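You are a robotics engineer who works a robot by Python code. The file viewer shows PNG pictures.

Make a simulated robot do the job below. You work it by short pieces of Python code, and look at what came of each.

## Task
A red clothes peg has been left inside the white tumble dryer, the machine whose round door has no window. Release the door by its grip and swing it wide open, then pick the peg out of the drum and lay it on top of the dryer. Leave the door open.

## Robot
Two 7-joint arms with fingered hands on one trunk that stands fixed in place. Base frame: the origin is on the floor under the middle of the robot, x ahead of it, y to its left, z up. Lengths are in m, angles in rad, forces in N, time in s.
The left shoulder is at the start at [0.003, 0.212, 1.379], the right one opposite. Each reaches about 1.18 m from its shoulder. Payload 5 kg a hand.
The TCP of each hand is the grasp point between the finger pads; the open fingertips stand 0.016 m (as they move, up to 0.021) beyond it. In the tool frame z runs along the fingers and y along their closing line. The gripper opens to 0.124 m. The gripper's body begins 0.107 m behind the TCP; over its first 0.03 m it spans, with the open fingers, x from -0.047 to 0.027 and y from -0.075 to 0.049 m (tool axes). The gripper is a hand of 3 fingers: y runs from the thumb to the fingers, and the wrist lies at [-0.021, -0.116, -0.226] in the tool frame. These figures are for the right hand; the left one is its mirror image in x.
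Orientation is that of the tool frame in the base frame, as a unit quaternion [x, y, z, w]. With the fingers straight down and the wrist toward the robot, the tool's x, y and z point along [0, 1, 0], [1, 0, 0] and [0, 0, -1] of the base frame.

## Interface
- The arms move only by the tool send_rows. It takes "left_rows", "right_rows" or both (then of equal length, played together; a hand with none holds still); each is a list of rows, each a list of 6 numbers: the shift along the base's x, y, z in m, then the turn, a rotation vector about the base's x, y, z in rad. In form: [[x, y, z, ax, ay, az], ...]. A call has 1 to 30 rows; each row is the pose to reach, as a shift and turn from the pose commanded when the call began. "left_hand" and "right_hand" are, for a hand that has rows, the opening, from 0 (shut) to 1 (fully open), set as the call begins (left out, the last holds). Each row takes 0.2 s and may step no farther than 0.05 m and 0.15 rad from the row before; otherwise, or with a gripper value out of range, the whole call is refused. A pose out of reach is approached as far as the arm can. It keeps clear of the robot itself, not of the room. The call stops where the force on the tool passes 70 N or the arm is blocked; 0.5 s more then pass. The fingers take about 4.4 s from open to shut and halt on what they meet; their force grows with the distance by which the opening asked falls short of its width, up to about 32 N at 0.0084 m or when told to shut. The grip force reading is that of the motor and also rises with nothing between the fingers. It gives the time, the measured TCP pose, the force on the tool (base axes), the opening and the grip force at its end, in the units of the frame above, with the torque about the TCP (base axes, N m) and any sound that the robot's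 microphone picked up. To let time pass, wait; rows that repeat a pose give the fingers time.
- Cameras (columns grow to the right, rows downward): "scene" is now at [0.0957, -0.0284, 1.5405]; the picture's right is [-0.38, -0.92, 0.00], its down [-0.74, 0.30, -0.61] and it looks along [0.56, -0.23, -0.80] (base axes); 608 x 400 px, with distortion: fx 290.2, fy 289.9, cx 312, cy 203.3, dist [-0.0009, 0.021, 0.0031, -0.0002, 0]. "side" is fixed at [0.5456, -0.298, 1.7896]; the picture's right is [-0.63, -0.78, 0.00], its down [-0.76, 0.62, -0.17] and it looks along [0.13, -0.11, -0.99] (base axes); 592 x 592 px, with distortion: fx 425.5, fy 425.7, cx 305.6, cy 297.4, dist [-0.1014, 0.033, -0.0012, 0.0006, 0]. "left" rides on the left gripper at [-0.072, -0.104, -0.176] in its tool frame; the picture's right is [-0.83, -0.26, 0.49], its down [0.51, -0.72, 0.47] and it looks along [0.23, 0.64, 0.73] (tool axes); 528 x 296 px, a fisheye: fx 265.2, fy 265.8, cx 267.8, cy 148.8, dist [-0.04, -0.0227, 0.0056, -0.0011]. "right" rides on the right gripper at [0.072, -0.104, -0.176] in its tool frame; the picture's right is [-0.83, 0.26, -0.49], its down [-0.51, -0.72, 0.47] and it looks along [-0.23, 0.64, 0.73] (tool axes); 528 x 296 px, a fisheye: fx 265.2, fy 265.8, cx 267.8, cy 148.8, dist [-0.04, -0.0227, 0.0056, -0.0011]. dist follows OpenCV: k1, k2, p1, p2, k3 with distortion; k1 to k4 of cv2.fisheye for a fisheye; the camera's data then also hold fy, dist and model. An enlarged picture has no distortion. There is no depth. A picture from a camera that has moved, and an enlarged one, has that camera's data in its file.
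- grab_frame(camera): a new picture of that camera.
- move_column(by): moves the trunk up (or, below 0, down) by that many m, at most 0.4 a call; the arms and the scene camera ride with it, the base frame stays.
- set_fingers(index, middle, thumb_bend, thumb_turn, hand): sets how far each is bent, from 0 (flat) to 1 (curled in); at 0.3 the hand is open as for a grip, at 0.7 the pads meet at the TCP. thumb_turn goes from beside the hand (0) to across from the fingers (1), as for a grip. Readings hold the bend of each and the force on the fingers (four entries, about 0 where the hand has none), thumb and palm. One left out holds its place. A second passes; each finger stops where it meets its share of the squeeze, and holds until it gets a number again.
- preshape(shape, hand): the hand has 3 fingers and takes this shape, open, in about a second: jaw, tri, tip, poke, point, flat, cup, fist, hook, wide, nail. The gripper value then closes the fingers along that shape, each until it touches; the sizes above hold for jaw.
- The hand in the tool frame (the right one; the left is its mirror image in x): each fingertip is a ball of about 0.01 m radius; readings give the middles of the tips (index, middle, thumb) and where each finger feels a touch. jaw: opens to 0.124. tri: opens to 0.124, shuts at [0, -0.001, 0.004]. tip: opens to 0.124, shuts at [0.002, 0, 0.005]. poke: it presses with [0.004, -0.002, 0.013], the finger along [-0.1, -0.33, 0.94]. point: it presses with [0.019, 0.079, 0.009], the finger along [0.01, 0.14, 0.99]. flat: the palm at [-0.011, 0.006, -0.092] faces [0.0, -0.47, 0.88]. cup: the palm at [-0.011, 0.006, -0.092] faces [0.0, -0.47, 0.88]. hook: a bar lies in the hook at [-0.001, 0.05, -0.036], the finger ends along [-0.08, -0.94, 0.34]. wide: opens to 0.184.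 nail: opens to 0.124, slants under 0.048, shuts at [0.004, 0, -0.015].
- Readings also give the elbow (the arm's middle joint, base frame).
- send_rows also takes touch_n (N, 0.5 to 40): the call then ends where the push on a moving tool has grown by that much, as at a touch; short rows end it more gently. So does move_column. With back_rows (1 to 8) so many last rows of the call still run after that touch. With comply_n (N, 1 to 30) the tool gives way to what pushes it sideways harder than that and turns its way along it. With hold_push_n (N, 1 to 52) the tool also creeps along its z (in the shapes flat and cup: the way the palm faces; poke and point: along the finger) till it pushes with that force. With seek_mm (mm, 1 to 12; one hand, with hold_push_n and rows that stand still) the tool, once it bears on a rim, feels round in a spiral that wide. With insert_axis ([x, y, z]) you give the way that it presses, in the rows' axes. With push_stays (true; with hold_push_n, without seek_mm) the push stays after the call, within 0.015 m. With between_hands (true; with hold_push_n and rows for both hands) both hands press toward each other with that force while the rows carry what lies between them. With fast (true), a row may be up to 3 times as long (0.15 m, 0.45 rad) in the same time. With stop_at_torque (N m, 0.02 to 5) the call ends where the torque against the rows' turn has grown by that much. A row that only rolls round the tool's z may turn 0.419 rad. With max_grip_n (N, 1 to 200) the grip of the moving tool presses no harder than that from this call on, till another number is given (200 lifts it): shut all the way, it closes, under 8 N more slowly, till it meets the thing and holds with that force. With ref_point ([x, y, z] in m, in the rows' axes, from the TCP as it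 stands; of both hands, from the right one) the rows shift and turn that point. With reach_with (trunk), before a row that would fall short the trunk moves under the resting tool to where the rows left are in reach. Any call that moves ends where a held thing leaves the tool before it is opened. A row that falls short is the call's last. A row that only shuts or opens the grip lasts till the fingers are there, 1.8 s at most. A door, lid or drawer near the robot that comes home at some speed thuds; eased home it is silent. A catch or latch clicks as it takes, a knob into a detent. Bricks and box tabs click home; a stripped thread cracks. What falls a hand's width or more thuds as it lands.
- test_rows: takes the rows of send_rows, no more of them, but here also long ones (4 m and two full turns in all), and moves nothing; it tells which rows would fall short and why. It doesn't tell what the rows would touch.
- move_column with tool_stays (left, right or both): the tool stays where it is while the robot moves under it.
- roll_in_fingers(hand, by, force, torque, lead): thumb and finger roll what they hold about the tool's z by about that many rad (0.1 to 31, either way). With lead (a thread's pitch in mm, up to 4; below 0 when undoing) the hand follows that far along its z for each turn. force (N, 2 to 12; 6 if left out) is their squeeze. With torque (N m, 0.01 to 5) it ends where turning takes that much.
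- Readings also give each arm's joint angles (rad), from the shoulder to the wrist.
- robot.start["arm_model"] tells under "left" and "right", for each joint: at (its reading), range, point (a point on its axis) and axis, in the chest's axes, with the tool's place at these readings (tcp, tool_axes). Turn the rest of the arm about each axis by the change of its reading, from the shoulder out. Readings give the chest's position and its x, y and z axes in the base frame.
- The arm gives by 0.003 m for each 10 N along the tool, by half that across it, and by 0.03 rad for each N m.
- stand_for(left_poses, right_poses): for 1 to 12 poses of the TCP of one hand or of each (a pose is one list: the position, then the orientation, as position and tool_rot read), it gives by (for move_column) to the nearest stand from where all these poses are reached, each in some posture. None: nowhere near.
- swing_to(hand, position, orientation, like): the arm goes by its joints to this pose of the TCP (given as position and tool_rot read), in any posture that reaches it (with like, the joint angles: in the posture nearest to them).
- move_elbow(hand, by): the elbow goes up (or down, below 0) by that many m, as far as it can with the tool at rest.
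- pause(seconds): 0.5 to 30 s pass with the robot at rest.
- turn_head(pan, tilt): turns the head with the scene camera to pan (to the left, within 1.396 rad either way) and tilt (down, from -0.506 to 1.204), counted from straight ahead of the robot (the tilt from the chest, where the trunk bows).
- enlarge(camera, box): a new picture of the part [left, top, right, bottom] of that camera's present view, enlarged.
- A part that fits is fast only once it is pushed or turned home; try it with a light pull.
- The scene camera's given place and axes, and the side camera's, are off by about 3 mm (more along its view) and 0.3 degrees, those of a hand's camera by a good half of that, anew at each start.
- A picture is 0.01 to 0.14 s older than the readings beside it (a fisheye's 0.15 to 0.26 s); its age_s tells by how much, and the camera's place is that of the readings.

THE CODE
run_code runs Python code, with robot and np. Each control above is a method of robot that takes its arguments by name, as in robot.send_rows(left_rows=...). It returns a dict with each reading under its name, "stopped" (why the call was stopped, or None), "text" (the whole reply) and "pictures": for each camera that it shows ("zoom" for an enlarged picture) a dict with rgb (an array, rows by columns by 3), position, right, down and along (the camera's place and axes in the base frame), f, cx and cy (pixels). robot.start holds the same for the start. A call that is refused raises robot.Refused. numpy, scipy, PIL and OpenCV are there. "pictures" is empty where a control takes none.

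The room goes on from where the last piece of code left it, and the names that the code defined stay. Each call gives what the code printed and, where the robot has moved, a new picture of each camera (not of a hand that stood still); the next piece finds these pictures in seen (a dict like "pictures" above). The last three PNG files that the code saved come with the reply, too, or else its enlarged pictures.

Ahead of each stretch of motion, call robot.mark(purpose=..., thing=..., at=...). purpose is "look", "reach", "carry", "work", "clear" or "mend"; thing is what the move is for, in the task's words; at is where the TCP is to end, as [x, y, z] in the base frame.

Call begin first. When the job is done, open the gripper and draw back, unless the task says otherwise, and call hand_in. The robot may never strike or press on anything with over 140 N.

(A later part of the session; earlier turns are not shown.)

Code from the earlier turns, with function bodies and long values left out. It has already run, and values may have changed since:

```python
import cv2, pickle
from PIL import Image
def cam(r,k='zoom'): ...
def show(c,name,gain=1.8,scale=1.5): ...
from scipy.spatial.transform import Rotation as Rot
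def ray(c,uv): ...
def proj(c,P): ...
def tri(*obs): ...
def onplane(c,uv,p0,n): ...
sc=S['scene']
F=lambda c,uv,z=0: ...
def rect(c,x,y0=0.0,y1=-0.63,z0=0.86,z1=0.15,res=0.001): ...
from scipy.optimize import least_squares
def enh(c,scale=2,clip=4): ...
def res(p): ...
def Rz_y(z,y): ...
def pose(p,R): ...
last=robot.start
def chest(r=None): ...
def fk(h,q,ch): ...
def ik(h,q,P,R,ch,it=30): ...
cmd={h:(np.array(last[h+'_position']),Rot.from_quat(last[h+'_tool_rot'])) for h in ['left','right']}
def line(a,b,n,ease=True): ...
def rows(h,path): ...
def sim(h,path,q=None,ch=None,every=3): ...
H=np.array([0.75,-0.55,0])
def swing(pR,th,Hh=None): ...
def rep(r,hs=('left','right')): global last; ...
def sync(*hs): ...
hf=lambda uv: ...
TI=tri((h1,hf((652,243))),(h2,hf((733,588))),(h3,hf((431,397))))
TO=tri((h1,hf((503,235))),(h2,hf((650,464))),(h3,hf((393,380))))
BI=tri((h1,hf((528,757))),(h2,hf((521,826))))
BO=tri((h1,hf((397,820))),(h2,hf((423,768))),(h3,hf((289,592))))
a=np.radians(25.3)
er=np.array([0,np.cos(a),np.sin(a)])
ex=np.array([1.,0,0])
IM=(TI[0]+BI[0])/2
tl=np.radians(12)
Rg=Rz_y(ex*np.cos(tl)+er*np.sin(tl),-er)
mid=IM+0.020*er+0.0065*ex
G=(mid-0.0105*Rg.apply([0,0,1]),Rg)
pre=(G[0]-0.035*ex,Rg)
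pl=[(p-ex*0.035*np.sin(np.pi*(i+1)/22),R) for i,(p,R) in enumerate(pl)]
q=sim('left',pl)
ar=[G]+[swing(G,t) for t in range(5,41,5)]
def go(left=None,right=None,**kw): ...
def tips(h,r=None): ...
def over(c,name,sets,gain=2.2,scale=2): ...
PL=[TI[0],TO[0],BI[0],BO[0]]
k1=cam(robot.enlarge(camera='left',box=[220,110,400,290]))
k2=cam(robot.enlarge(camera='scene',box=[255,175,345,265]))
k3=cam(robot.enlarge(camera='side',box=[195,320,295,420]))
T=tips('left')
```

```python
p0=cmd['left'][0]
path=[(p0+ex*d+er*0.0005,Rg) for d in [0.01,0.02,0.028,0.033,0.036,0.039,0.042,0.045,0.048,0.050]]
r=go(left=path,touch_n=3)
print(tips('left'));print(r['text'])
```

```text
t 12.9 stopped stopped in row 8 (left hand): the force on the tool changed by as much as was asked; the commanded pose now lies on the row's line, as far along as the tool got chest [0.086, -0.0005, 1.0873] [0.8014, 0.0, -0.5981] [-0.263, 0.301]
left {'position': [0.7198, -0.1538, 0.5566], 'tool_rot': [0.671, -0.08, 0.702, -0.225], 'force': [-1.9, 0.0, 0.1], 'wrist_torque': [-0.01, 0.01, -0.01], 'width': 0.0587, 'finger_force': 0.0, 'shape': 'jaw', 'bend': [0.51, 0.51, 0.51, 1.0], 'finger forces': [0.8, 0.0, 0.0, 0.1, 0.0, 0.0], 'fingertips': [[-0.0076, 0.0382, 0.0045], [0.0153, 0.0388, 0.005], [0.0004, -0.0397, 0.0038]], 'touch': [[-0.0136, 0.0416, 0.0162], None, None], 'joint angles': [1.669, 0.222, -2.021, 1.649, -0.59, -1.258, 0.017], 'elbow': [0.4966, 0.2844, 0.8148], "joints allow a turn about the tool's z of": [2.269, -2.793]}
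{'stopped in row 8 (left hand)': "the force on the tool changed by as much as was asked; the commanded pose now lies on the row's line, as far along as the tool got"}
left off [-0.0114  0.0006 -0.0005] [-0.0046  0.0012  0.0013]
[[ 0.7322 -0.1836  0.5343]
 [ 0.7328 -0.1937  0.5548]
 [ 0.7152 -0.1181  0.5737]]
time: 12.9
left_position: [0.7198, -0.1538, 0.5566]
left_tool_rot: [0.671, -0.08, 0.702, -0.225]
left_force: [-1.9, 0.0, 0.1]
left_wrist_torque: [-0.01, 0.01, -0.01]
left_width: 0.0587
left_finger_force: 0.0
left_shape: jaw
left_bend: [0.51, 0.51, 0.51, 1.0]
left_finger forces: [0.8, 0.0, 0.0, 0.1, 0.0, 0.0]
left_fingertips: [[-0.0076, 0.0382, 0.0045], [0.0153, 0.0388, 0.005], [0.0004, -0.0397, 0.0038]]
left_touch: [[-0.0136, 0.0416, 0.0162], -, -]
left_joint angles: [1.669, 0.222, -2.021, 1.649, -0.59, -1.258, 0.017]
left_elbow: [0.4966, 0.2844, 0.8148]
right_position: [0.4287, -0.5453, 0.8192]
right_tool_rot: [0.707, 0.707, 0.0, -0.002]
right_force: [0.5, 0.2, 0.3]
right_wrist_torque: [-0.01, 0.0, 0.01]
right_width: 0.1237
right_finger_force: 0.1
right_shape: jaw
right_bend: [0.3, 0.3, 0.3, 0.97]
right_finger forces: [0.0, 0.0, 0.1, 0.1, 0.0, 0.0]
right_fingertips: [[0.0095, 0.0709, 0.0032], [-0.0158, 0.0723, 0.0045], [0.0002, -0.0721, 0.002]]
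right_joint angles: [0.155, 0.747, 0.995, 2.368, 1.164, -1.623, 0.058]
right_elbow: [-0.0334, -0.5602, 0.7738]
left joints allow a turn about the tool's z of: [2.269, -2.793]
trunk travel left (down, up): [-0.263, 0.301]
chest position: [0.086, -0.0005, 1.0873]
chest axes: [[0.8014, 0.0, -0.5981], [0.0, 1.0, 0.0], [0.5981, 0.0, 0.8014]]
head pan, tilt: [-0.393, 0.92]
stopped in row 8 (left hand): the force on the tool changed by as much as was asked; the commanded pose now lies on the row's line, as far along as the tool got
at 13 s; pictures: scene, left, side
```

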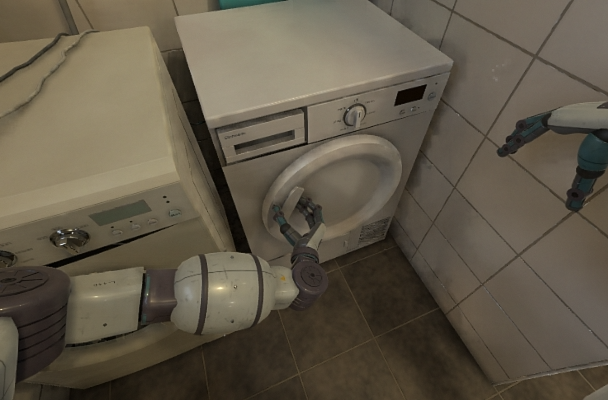

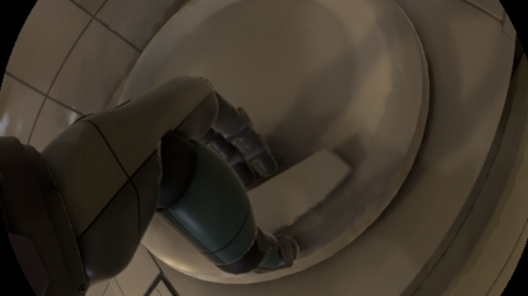

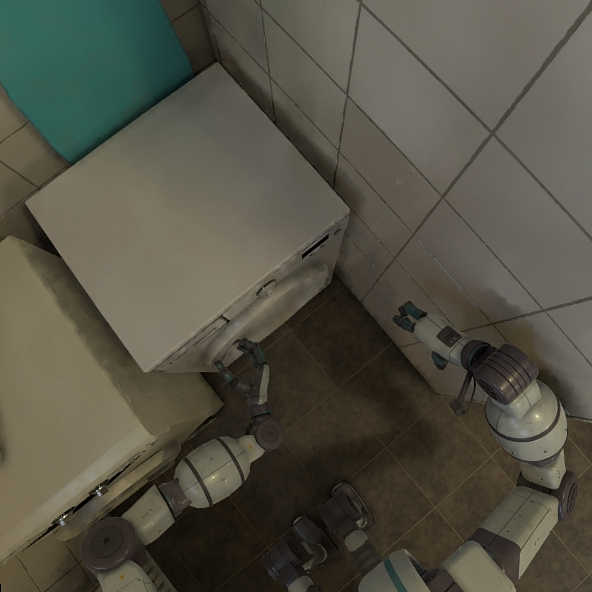

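```python
r=go(left=[cmd['left']],left_hand=0.0)
print(tips('left'))
k1=cam(robot.enlarge(camera='left',box=[220,110,400,290]))
k2=cam(robot.enlarge(camera='scene',box=[255,175,345,265]))
k3=cam(robot.enlarge(camera='side',box=[195,310,295,410]))
for c,n in [(k1,'a.png'),(k2,'b.png'),(k3,'c.png')]: over(c,n,[(PL,(255,0,0)),(tips('left'),(0,255,0))],scale=1.5,gain=2.0)
```

```text
t 15.0 stopped None chest [0.0861, -0.0005, 1.0873] [0.8013, 0.0, -0.5982] [-0.263, 0.301]
left {'position': [0.7173, -0.1552, 0.5579], 'tool_rot': [0.67, -0.074, 0.701, -0.232], 'force': [-2.2, 0.2, -0.1], 'mean force': [-2.78, 0.53, 0.12], 'wrist_torque': [0.01, -0.18, 0.48], 'width': 0.0302, 'finger_force': 31.9, 'shape': 'jaw', 'bend': [0.6, 0.6, 0.58, 1.0], 'finger forces': [20.7, 11.5, 0.1, 0.1, 40.8, 0.1], 'fingertips': [[-0.0082, 0.0243, 0.0052], [0.0147, 0.0244, 0.0051], [0.0001, -0.0305, 0.0039]], 'touch': [[-0.0075, 0.0186, 0.0025], [0.0148, 0.0191, 0.0034], [-0.0016, -0.0272, 0.0067]], 'joint angles': [1.662, 0.216, -2.018, 1.646, -0.588, -1.276, 0.012], 'elbow': [0.4954, 0.2811, 0.8127], "joints allow a turn about the tool's z of": [2.269, -2.793]}
left off [-0.0025 -0.0014  0.0013] [ 0.0016 -0.0039  0.0182]
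[[ 0.7278 -0.1721  0.5409]
 [ 0.7279 -0.1819  0.5616]
 [ 0.7142 -0.1276  0.571 ]]
at 15 s; pictures: scene, left, side, a.png, b.png, c.png
```

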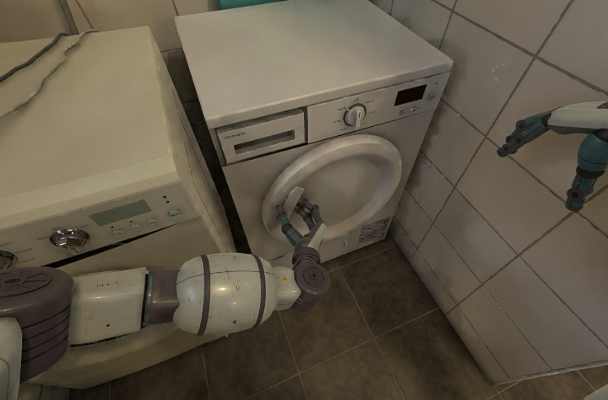

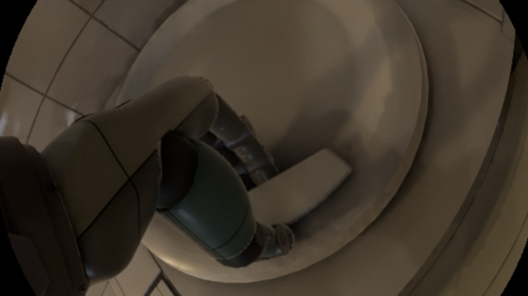

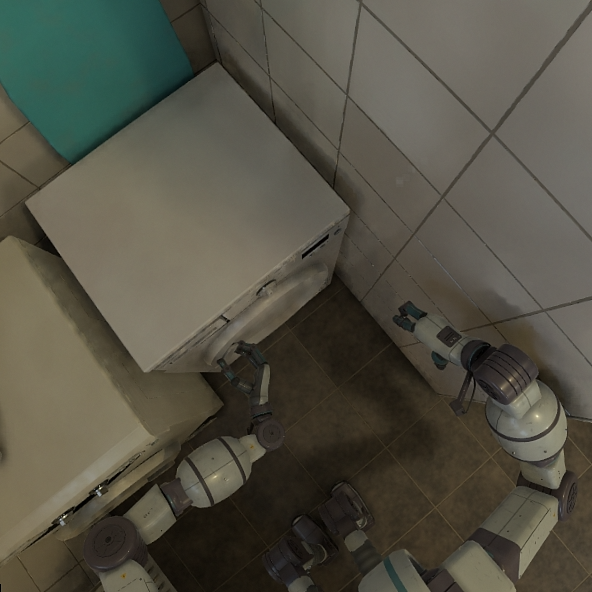

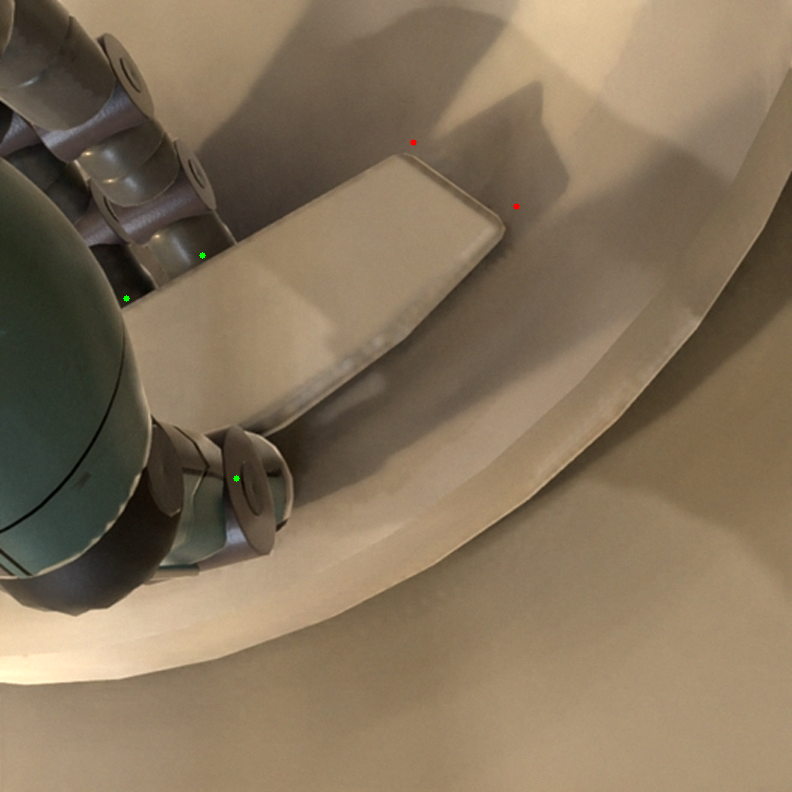

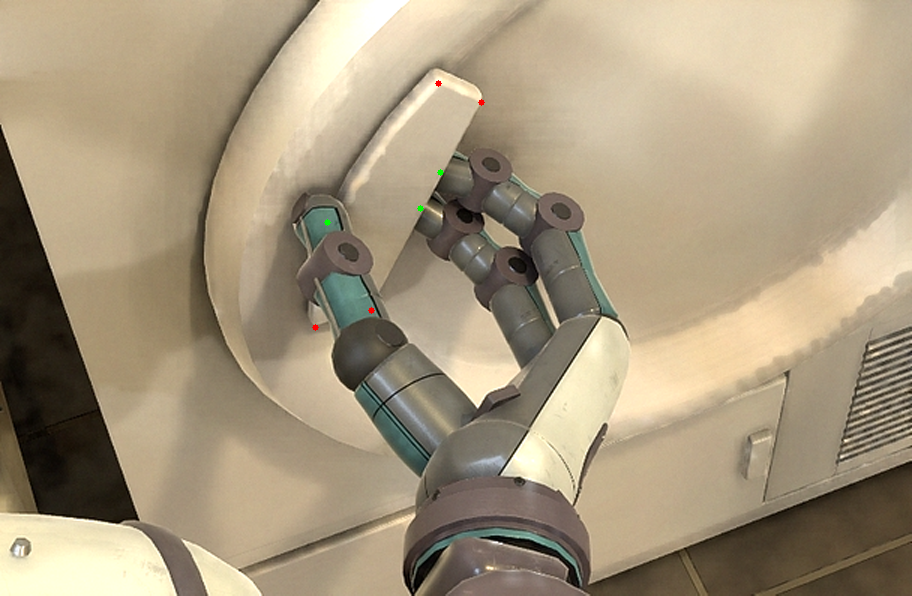

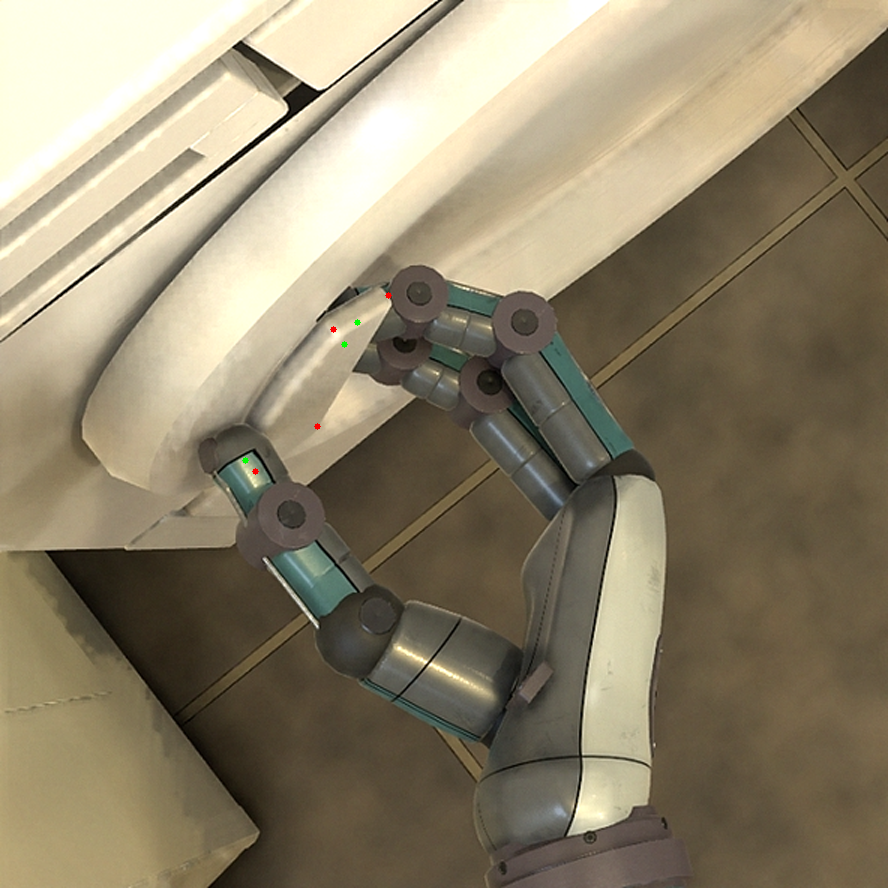

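```python
G=cmd['left']
robot.mark(purpose='work',thing='the grip of the dryer door',at=list(map(float,swing(G,35)[0])))
path=[swing(G,t) for t in np.arange(0.5,3.01,0.5)]
r=go(left=path,touch_n=28)
print(tips('left'))
k1=cam(robot.enlarge(camera='left',box=[220,110,400,290]))
k2=cam(robot.enlarge(camera='scene',box=[255,175,345,265]))
k3=cam(robot.enlarge(camera='side',box=[195,310,295,410]))
for c,n in [(k1,'a.png'),(k2,'b.png'),(k3,'c.png')]: over(c,n,[(PL,(255,0,0)),(tips('left'),(0,255,0))],scale=1.5,gain=2.0)
```

```text
t 16.6 stopped None chest [0.0865, -0.0006, 1.0872] [0.8011, 0.0001, -0.5985] [-0.263, 0.301]
left {'position': [0.7018, -0.1556, 0.5571], 'tool_rot': [0.67, -0.062, 0.698, -0.246], 'force': [5.2, -0.9, -0.2], 'wrist_torque': [-0.01, -0.11, 0.23], 'width': 0.03, 'finger_force': 31.9, 'shape': 'jaw', 'bend': [0.6, 0.6, 0.58, 1.0], 'finger forces': [21.9, 12.1, 0.1, 0.0, 34.9, 0.1], 'fingertips': [[-0.0082, 0.0243, 0.0052], [0.0146, 0.0262, 0.0048], [0.0001, -0.0305, 0.0039]], 'touch': [[-0.0079, 0.019, 0.0026], [0.0143, 0.0187, 0.0032], [-0.001, -0.0243, 0.0054]], 'joint angles': [1.634, 0.202, -2.005, 1.66, -0.586, -1.339, -0.017], 'elbow': [0.4887, 0.2756, 0.8014], "joints allow a turn about the tool's z of": [2.269, -2.967]}
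left off [0.0027 0.0003 0.0005] [ 0.0042 -0.0074  0.0029]
[[ 0.713  -0.172   0.5401]
 [ 0.7135 -0.1835  0.5599]
 [ 0.6976 -0.1281  0.5702]]
at 17 s; pictures: scene, left, side, a.png, b.png, c.png
```

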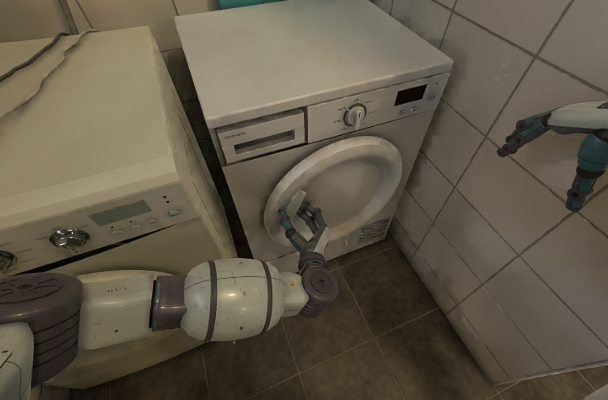

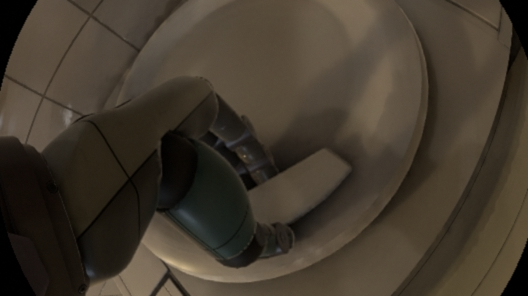

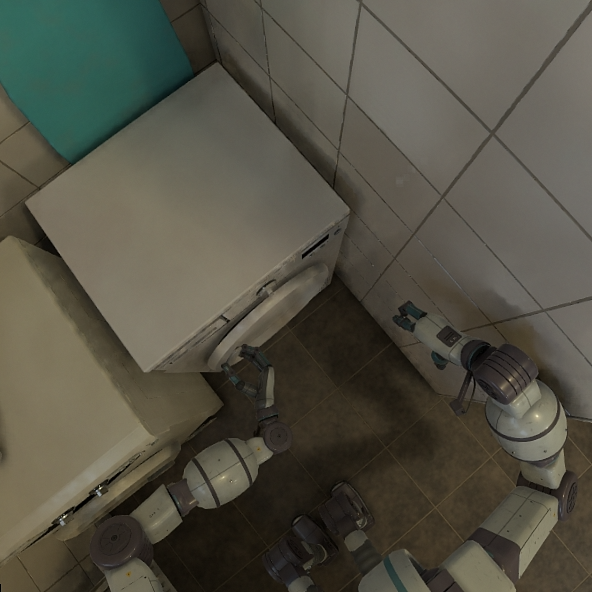

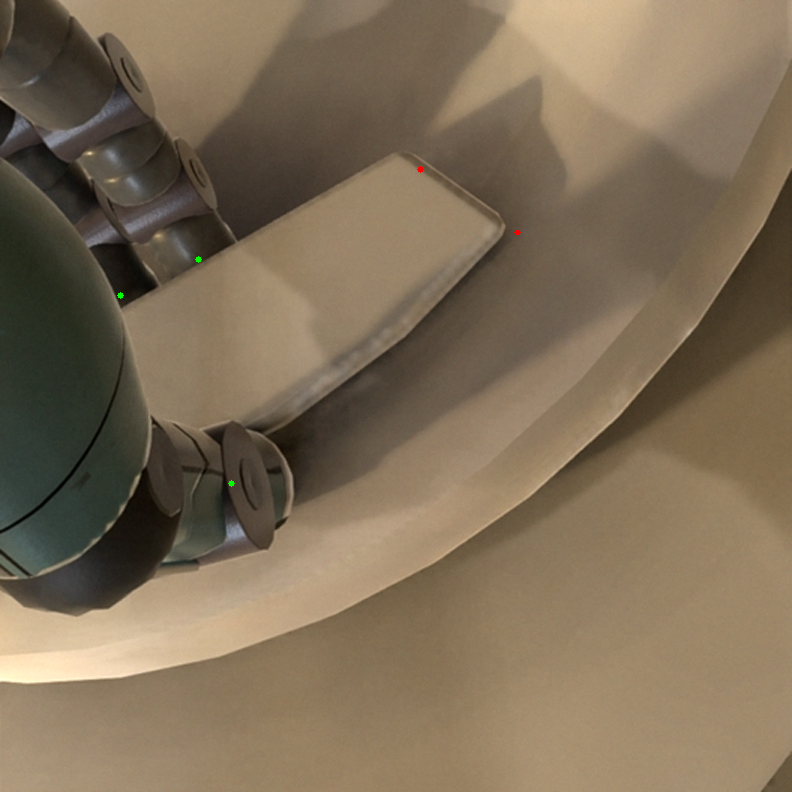

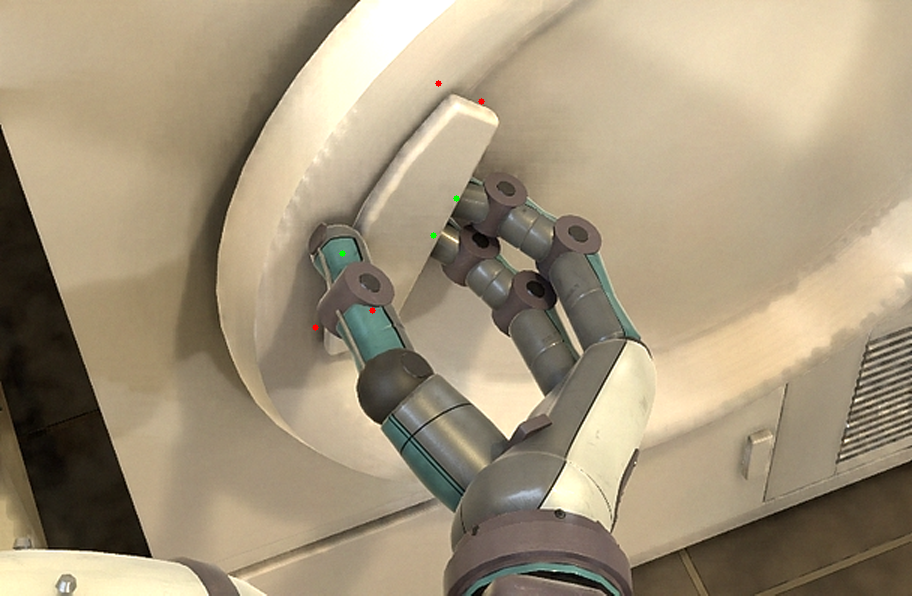

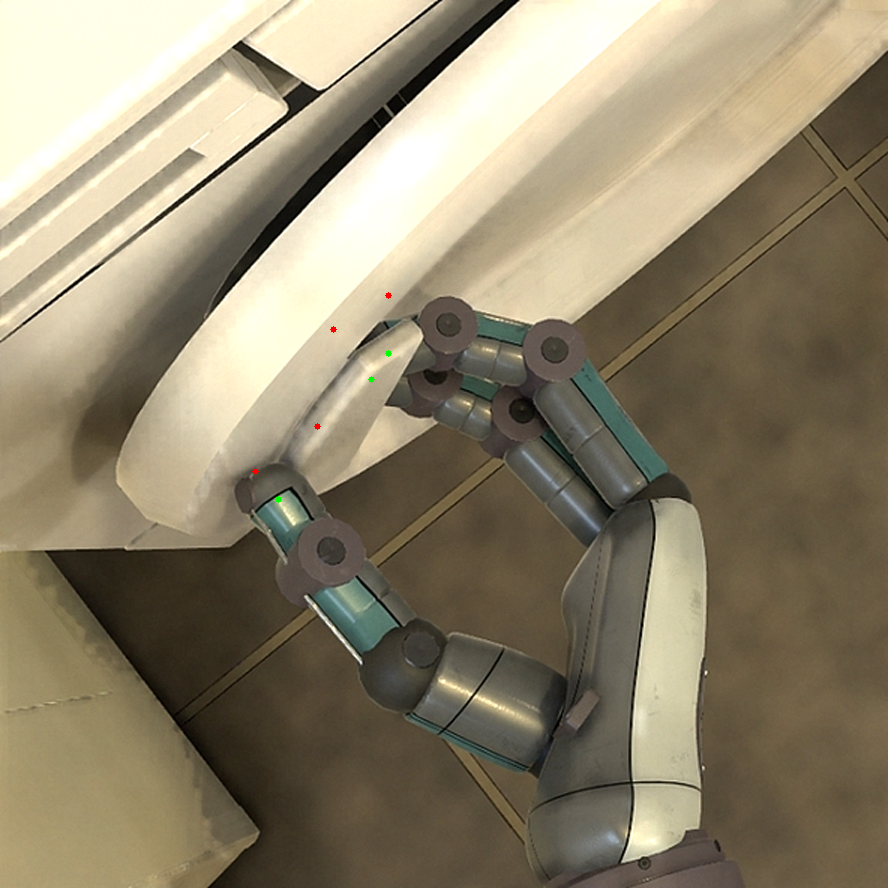

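```python
ths=[4,5.5]+list(np.arange(7.5,36,2.0))+[37,38]
path=[swing(G,t) for t in ths]
t=robot.test_rows(left_rows=rows('left',path))['text'];print(t)
if t.startswith('every'):
    r=go(left=path,comply_n=8)
```

```text
every row is in reach
left fingertips at the last pose, as now bent (base frame): [[0.501, -0.264, 0.54], [0.508, -0.273, 0.561], [0.463, -0.236, 0.57]]
t 20.8 stopped None chest [0.0859, -0.0005, 1.0873] [0.8015, 0.0, -0.5981] [-0.263, 0.301]
left {'position': [0.482, -0.2544, 0.5566], 'tool_rot': [0.659, 0.144, 0.588, -0.447], 'force': [-2.2, 2.3, 0.1], 'wrist_torque': [0.05, -0.11, 0.34], 'width': 0.0292, 'finger_force': 31.0, 'shape': 'jaw', 'bend': [0.6, 0.6, 0.58, 1.0], 'finger forces': [20.4, 10.8, 0.0, 0.0, 40.9, 0.1], 'fingertips': [[-0.0081, 0.0235, 0.0052], [0.0151, 0.0247, 0.0059], [-0.0013, -0.0298, 0.0043]], 'touch': [[-0.0072, 0.0185, 0.0016], [0.0148, 0.0189, 0.0022], [-0.0015, -0.0259, 0.0048]], 'joint angles': [1.204, -0.25, -1.829, 1.351, -0.698, -2.039, -0.183], 'elbow': [0.3348, 0.0617, 0.6852], "joints allow a turn about the tool's z of": [0.873, -1.571]}
left off [-0.0003  0.002   0.    ] [0.0067 0.0021 0.0109]
at 21 s; pictures: scene, left, side
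```

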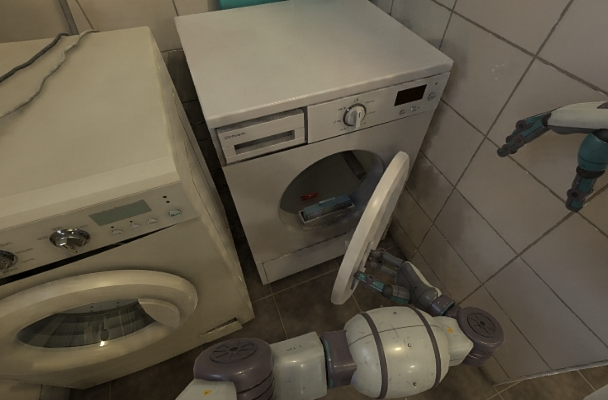

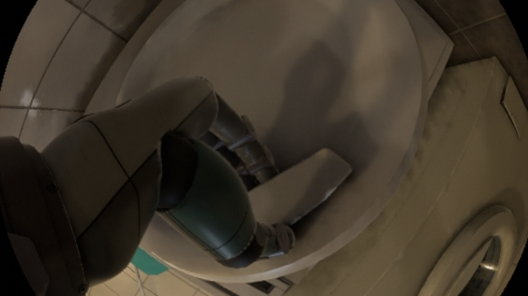

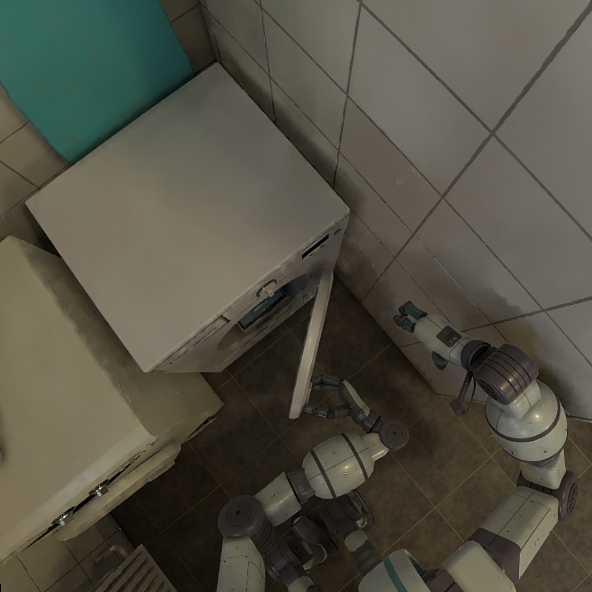

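```python
S3=dict(seen)
m1=cam(robot.enlarge(camera='scene',box=[270,135,420,255]))
m2=cam(robot.enlarge(camera='side',box=[215,255,415,455]))
m3=cam(robot.enlarge(camera='right',box=[60,0,290,230]))
show(m1,'a.png',2.4,2);show(m2,'b.png',2.2,2);show(m3,'c.png',2.4,2)
```

```text
at 21 s; pictures: a.png, b.png, c.png
```

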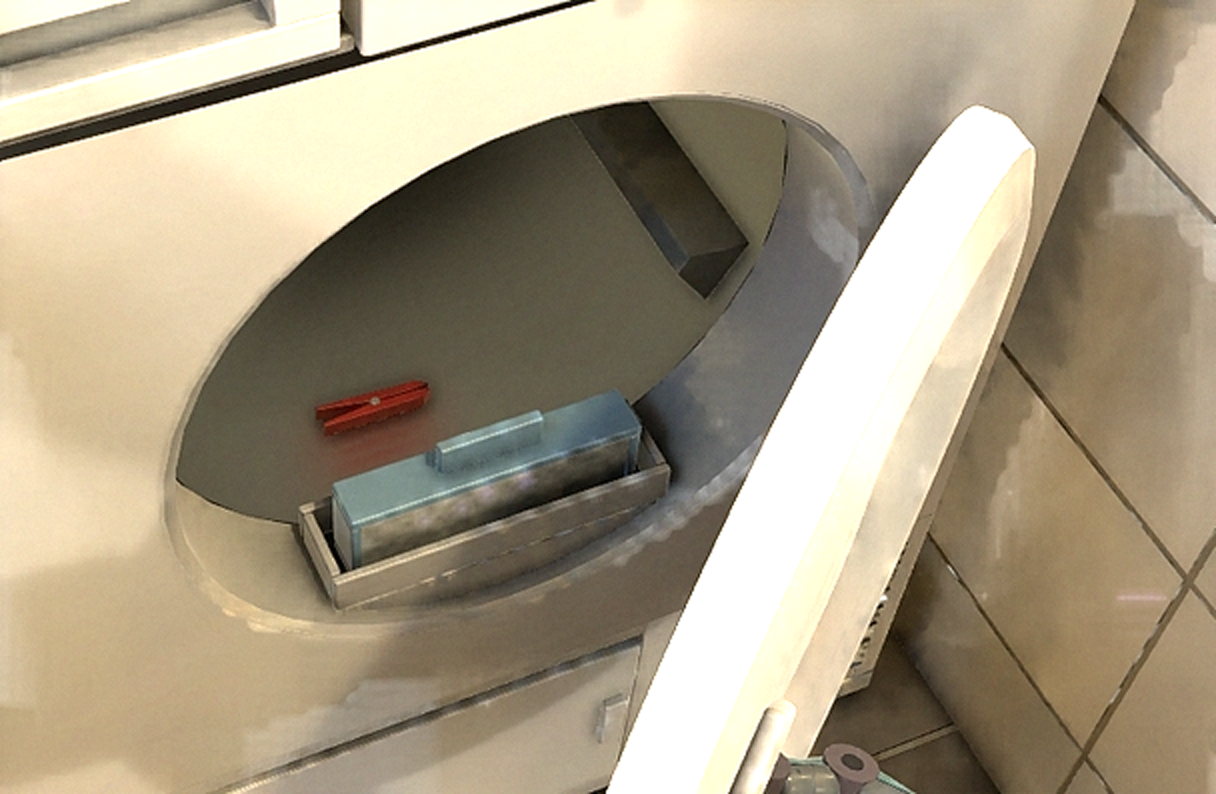

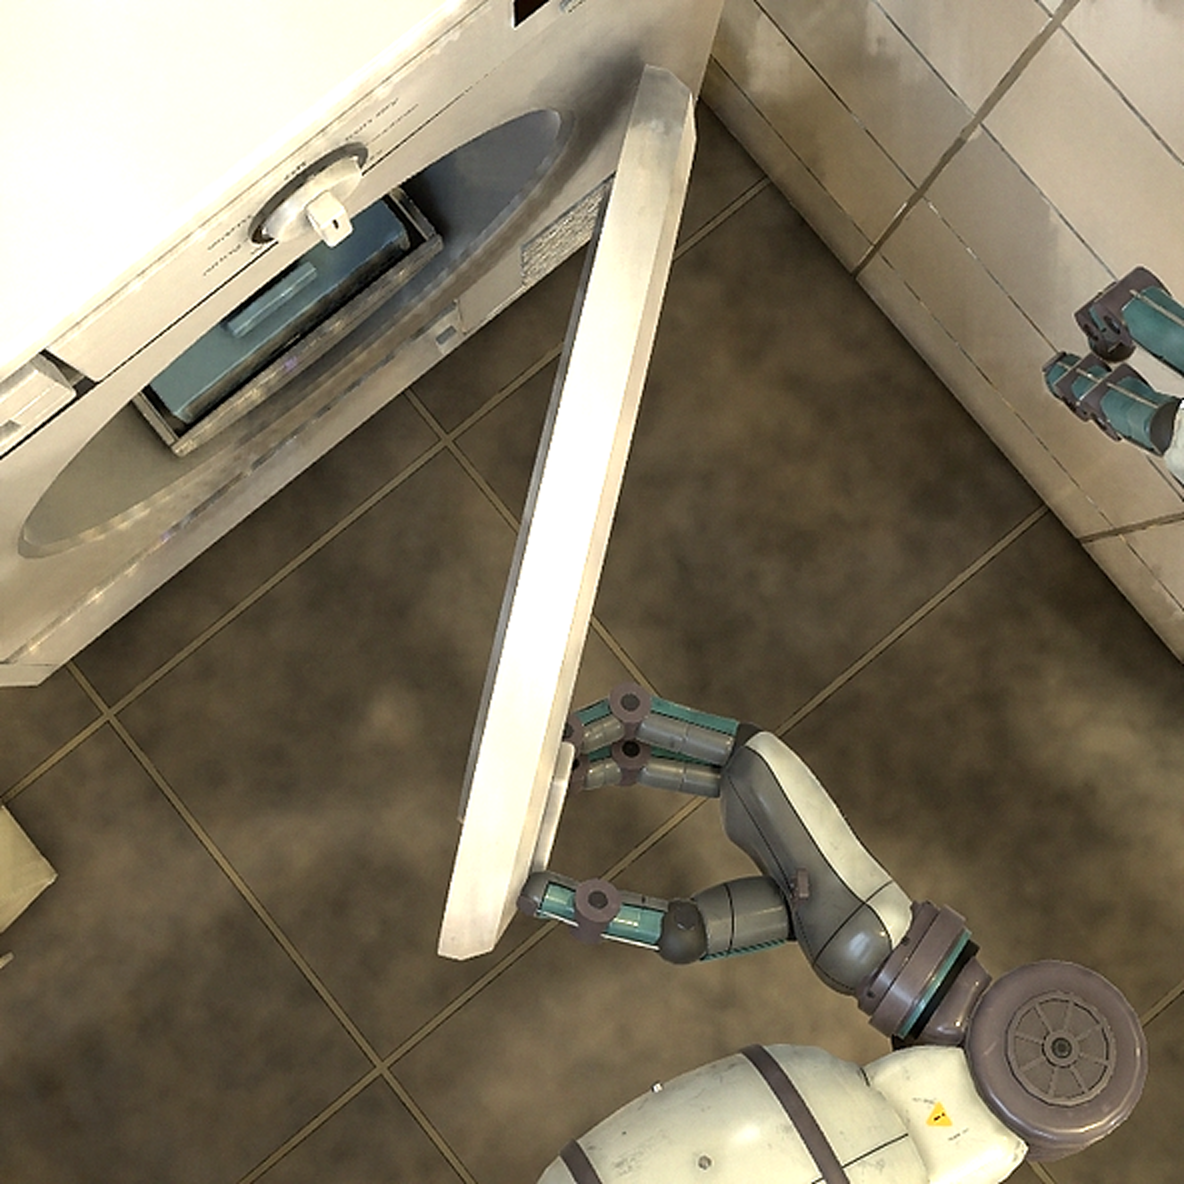

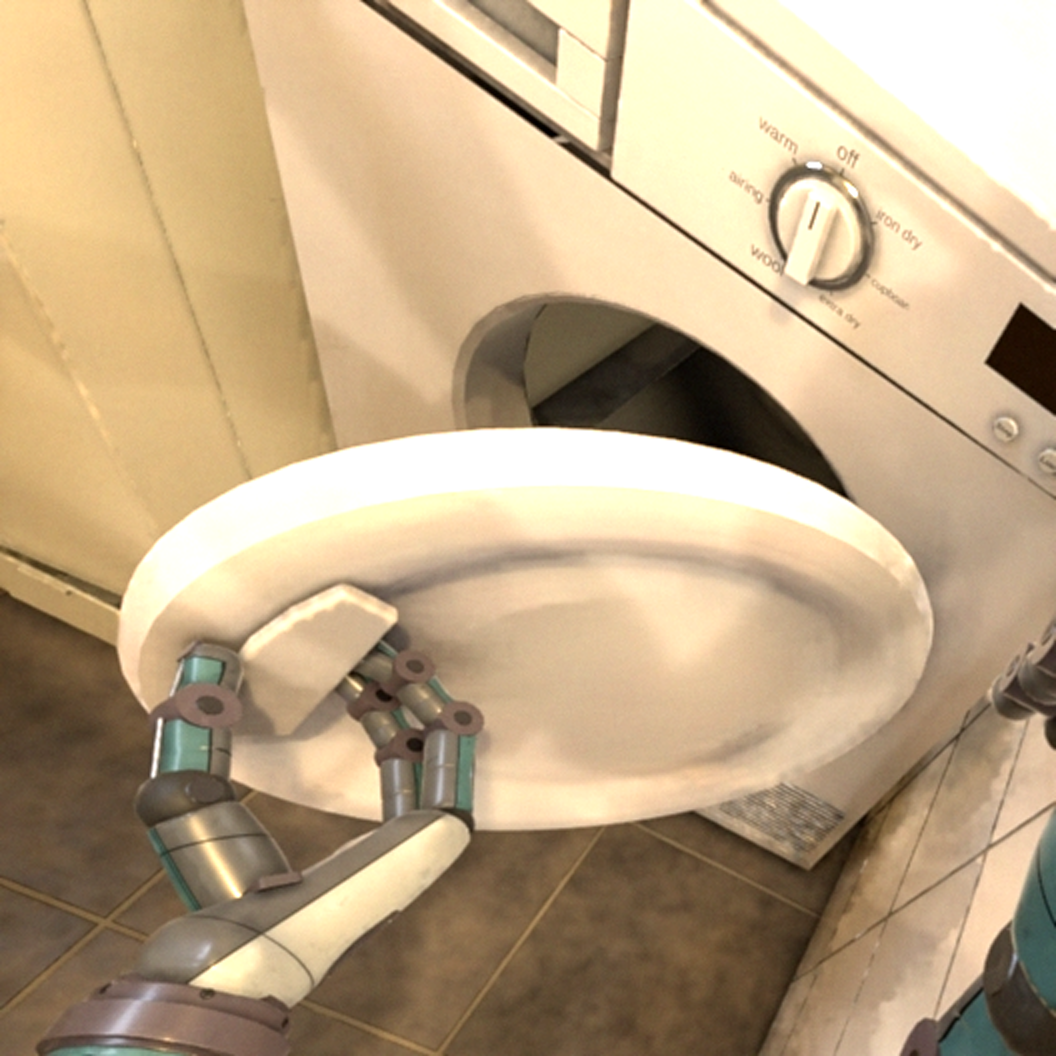

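```python
print('holder FL',tri((m1,hf((335,578))),(m2,hf((175,450)))),'FR',tri((m1,hf((670,465))),(m2,hf((441,236)))))
print('filter top FL',tri((m1,hf((353,523))),(m2,hf((176,414)))),'FR',tri((m1,hf((641,428))),(m2,hf((409,230)))))
print('filter top BL',tri((m1,hf((333,484))),(m2,hf((150,384)))))
print('tab L',tri((m1,hf((441,449))),(m2,hf((230,326)))),'R',tri((m1,hf((543,413))),(m2,hf((312,262)))))
pts=[onplane(m1,hf(uv),[0.766,0,0],ex) for uv in [(177,480),(210,375),(300,258),(450,160),(600,107),(720,97),(810,130),(858,230),(750,468),(600,565),(400,618),(250,607),(190,555)]]
pts=np.array(pts);o2=least_squares(lambda p:np.hypot(pts[:,1]-p[0],pts[:,2]-p[1])-p[2],[-0.315,0.48,0.17]);print('opening',o2.x,o2.fun)
def f(p):
    P=np.array([onplane(m1,hf(uv),[p[0],0,0],ex) for uv in [(180,480),(230,510),(295,523),(640,400),(700,345),(760,255),(785,160)]]+[onplane(m3,hf(uv),[p[0],0,0],ex) for uv in [(545,306),(525,370),(530,420)]])
    return np.hypot(P[:,1]-o2.x[0],P[:,2]-o2.x[1])-p[1]
o3=least_squares(f,[0.83,0.17]);print('collar end',o3.x,o3.fun)
for z in [0.21,0.23,0.25,0.27]: print(z,F(m1,hf((321,417)),z),F(m1,hf((428,387)),z))
def handS(h,w):
    s=w/2+0.01;k=(w-0.058)
    L=[(-0.021,-0.116,-0.226,0.056),(-0.021,-0.075,-0.17,0.035),(-0.015,-0.04,-0.14,0.032),(-0.008,0,-0.115,0.03),(-0.005,0.03,-0.095,0.03),
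       (-0.005,-0.04,-0.105,0.022),(0,-0.052-0.2*k,-0.065,0.017),(0,-s-0.006,-0.02,0.013),(0,-s,0.006,0.011),
       (0.072,-0.104,-0.176,0.012),(0.076,-0.113,-0.186,0.025),(0.04,-0.092,-0.18,0.014)]
    for x in (0.01,-0.016): L+=[(x,s,0.007,0.01),(x,s+0.014,-0.011,0.012),(x*1.3,0.066+0.3*k,-0.04,0.012),(x*1.3,0.057+0.15*k,-0.065,0.012)]
    L=np.array(L)
    if h=='left':L[:,0]*=-1
    return L
def spheres(h,pR,w,q=None,ch=None):
    L=handS(h,w);out=np.c_[pR[0]+pR[1].apply(L[:,:3]),L[:,3]]
    if q is not None:
        _,_,pts,axs=fk(h,q,ch or chest());W=pts[5];d=(pts[4]-W);d/=np.linalg.norm(d)
        A=[np.r_[W+d*s,r] for s,r in [(0.06,0.045),(0.15,0.076),(0.19,0.078),(0.28,0.045),(0.36,0.05)]]+[np.r_[pts[3],0.075]]+[np.r_[pts[3]+(pts[1]-pts[3])*s,0.065] for s in (0.25,0.5,0.75)]
        out=np.vstack([out,A])
    return out
def d_door(Sx,th):
    P=H+Rot.from_rotvec([0,0,-np.radians(th)]).apply(Sx[:,:3]-H)
    a=np.hypot(P[:,1]+0.315,P[:,2]-0.487)-0.236;b=np.abs(P[:,0]-0.7455)-0.0185
    return np.hypot(np.maximum(a,0),np.maximum(b,0))+np.minimum(np.maximum(a,b),0)-Sx[:,3]
def d_box(Sx,lo,hi):
    lo=np.array(lo);hi=np.array(hi);q=np.abs(Sx[:,:3]-(lo+hi)/2)-(hi-lo)/2
    return np.linalg.norm(np.maximum(q,0),axis=1)+np.minimum(q.max(1),0)-Sx[:,3]
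def d_wash(Sx): return np.minimum(d_box(Sx,[0.64,0.05,0],[1.25,0.66,0.86]),d_box(Sx,[0.595,0.11,0.25],[0.7,0.6,0.82]))
def d_wall(Sx): return d_box(Sx,[0.11,-0.9,0],[1.5,-0.66,2.4])
ring=lambda x,r,cz=0.487:np.array([[x,-0.315+r*np.cos(t),cz+r*np.sin(t)] for t in np.linspace(0,2*np.pi,48)])
sw=lambda P,th:H+Rot.from_rotvec([0,0,np.radians(th)]).apply(np.array(P)-H)
over(m2,'a.png',[(sw(ring(0.76,0.235),37.8),(255,0,0)),(sw(ring(0.7336,0.2235),37.8),(0,0,255)),(sw(PL,37.8),(0,255,0))],gain=1.6,scale=1.5)
over(m3,'b.png',[(sw(ring(0.76,0.235),37.8),(255,0,0)),(sw(ring(0.7336,0.2235),37.8),(0,0,255)),(sw(PL,37.8),(0,255,0))],gain=1.6,scale=1.5)
print('radiator',tri((sc,(132,393)),(S3['side'],(141,545))))
```

```text
holder FL (array([ 0.7776, -0.2161,  0.3638]), array([0.0011, 0.0011])) FR (array([ 0.7785, -0.4148,  0.3611]), array([0.0005, 0.0005]))
filter top FL (array([ 0.7887, -0.2309,  0.3916]), array([0.0008, 0.0008])) FR (array([ 0.7888, -0.3998,  0.3892]), array([0.0013, 0.0013]))
filter top BL (array([ 0.8108, -0.2295,  0.3987]), array([0.0017, 0.0017]))
tab L (array([ 0.8057, -0.2868,  0.4071]), array([0.0002, 0.0002])) R (array([ 0.8045, -0.3453,  0.4108]), array([0.0002, 0.0002]))
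opening [-0.3183  0.4822  0.1832] [ 0.0002  0.0009  0.0034  0.0003 -0.0007  0.0002 -0.0015 -0.006   0.0093  0.0019 -0.0089 -0.0003  0.0013]
collar end [0.8403 0.1807] [ 0.001   0.0017  0.0008 -0.0007  0.0005 -0.0015 -0.0026 -0.0004 -0.0003  0.0016]
0.21 [ 0.9974 -0.2875  0.21  ] [ 0.9938 -0.3633  0.21  ]
0.23 [ 0.9824 -0.2823  0.23  ] [ 0.9789 -0.3566  0.23  ]
0.25 [ 0.9674 -0.2771  0.25  ] [ 0.964  -0.3499  0.25  ]
0.27 [ 0.9524 -0.2719  0.27  ] [ 0.9491 -0.3432  0.27  ]
radiator (array([0.4379, 0.5304, 0.2688]), array([0.0072, 0.0072]))
at 21 s; pictures: a.png, b.png
```

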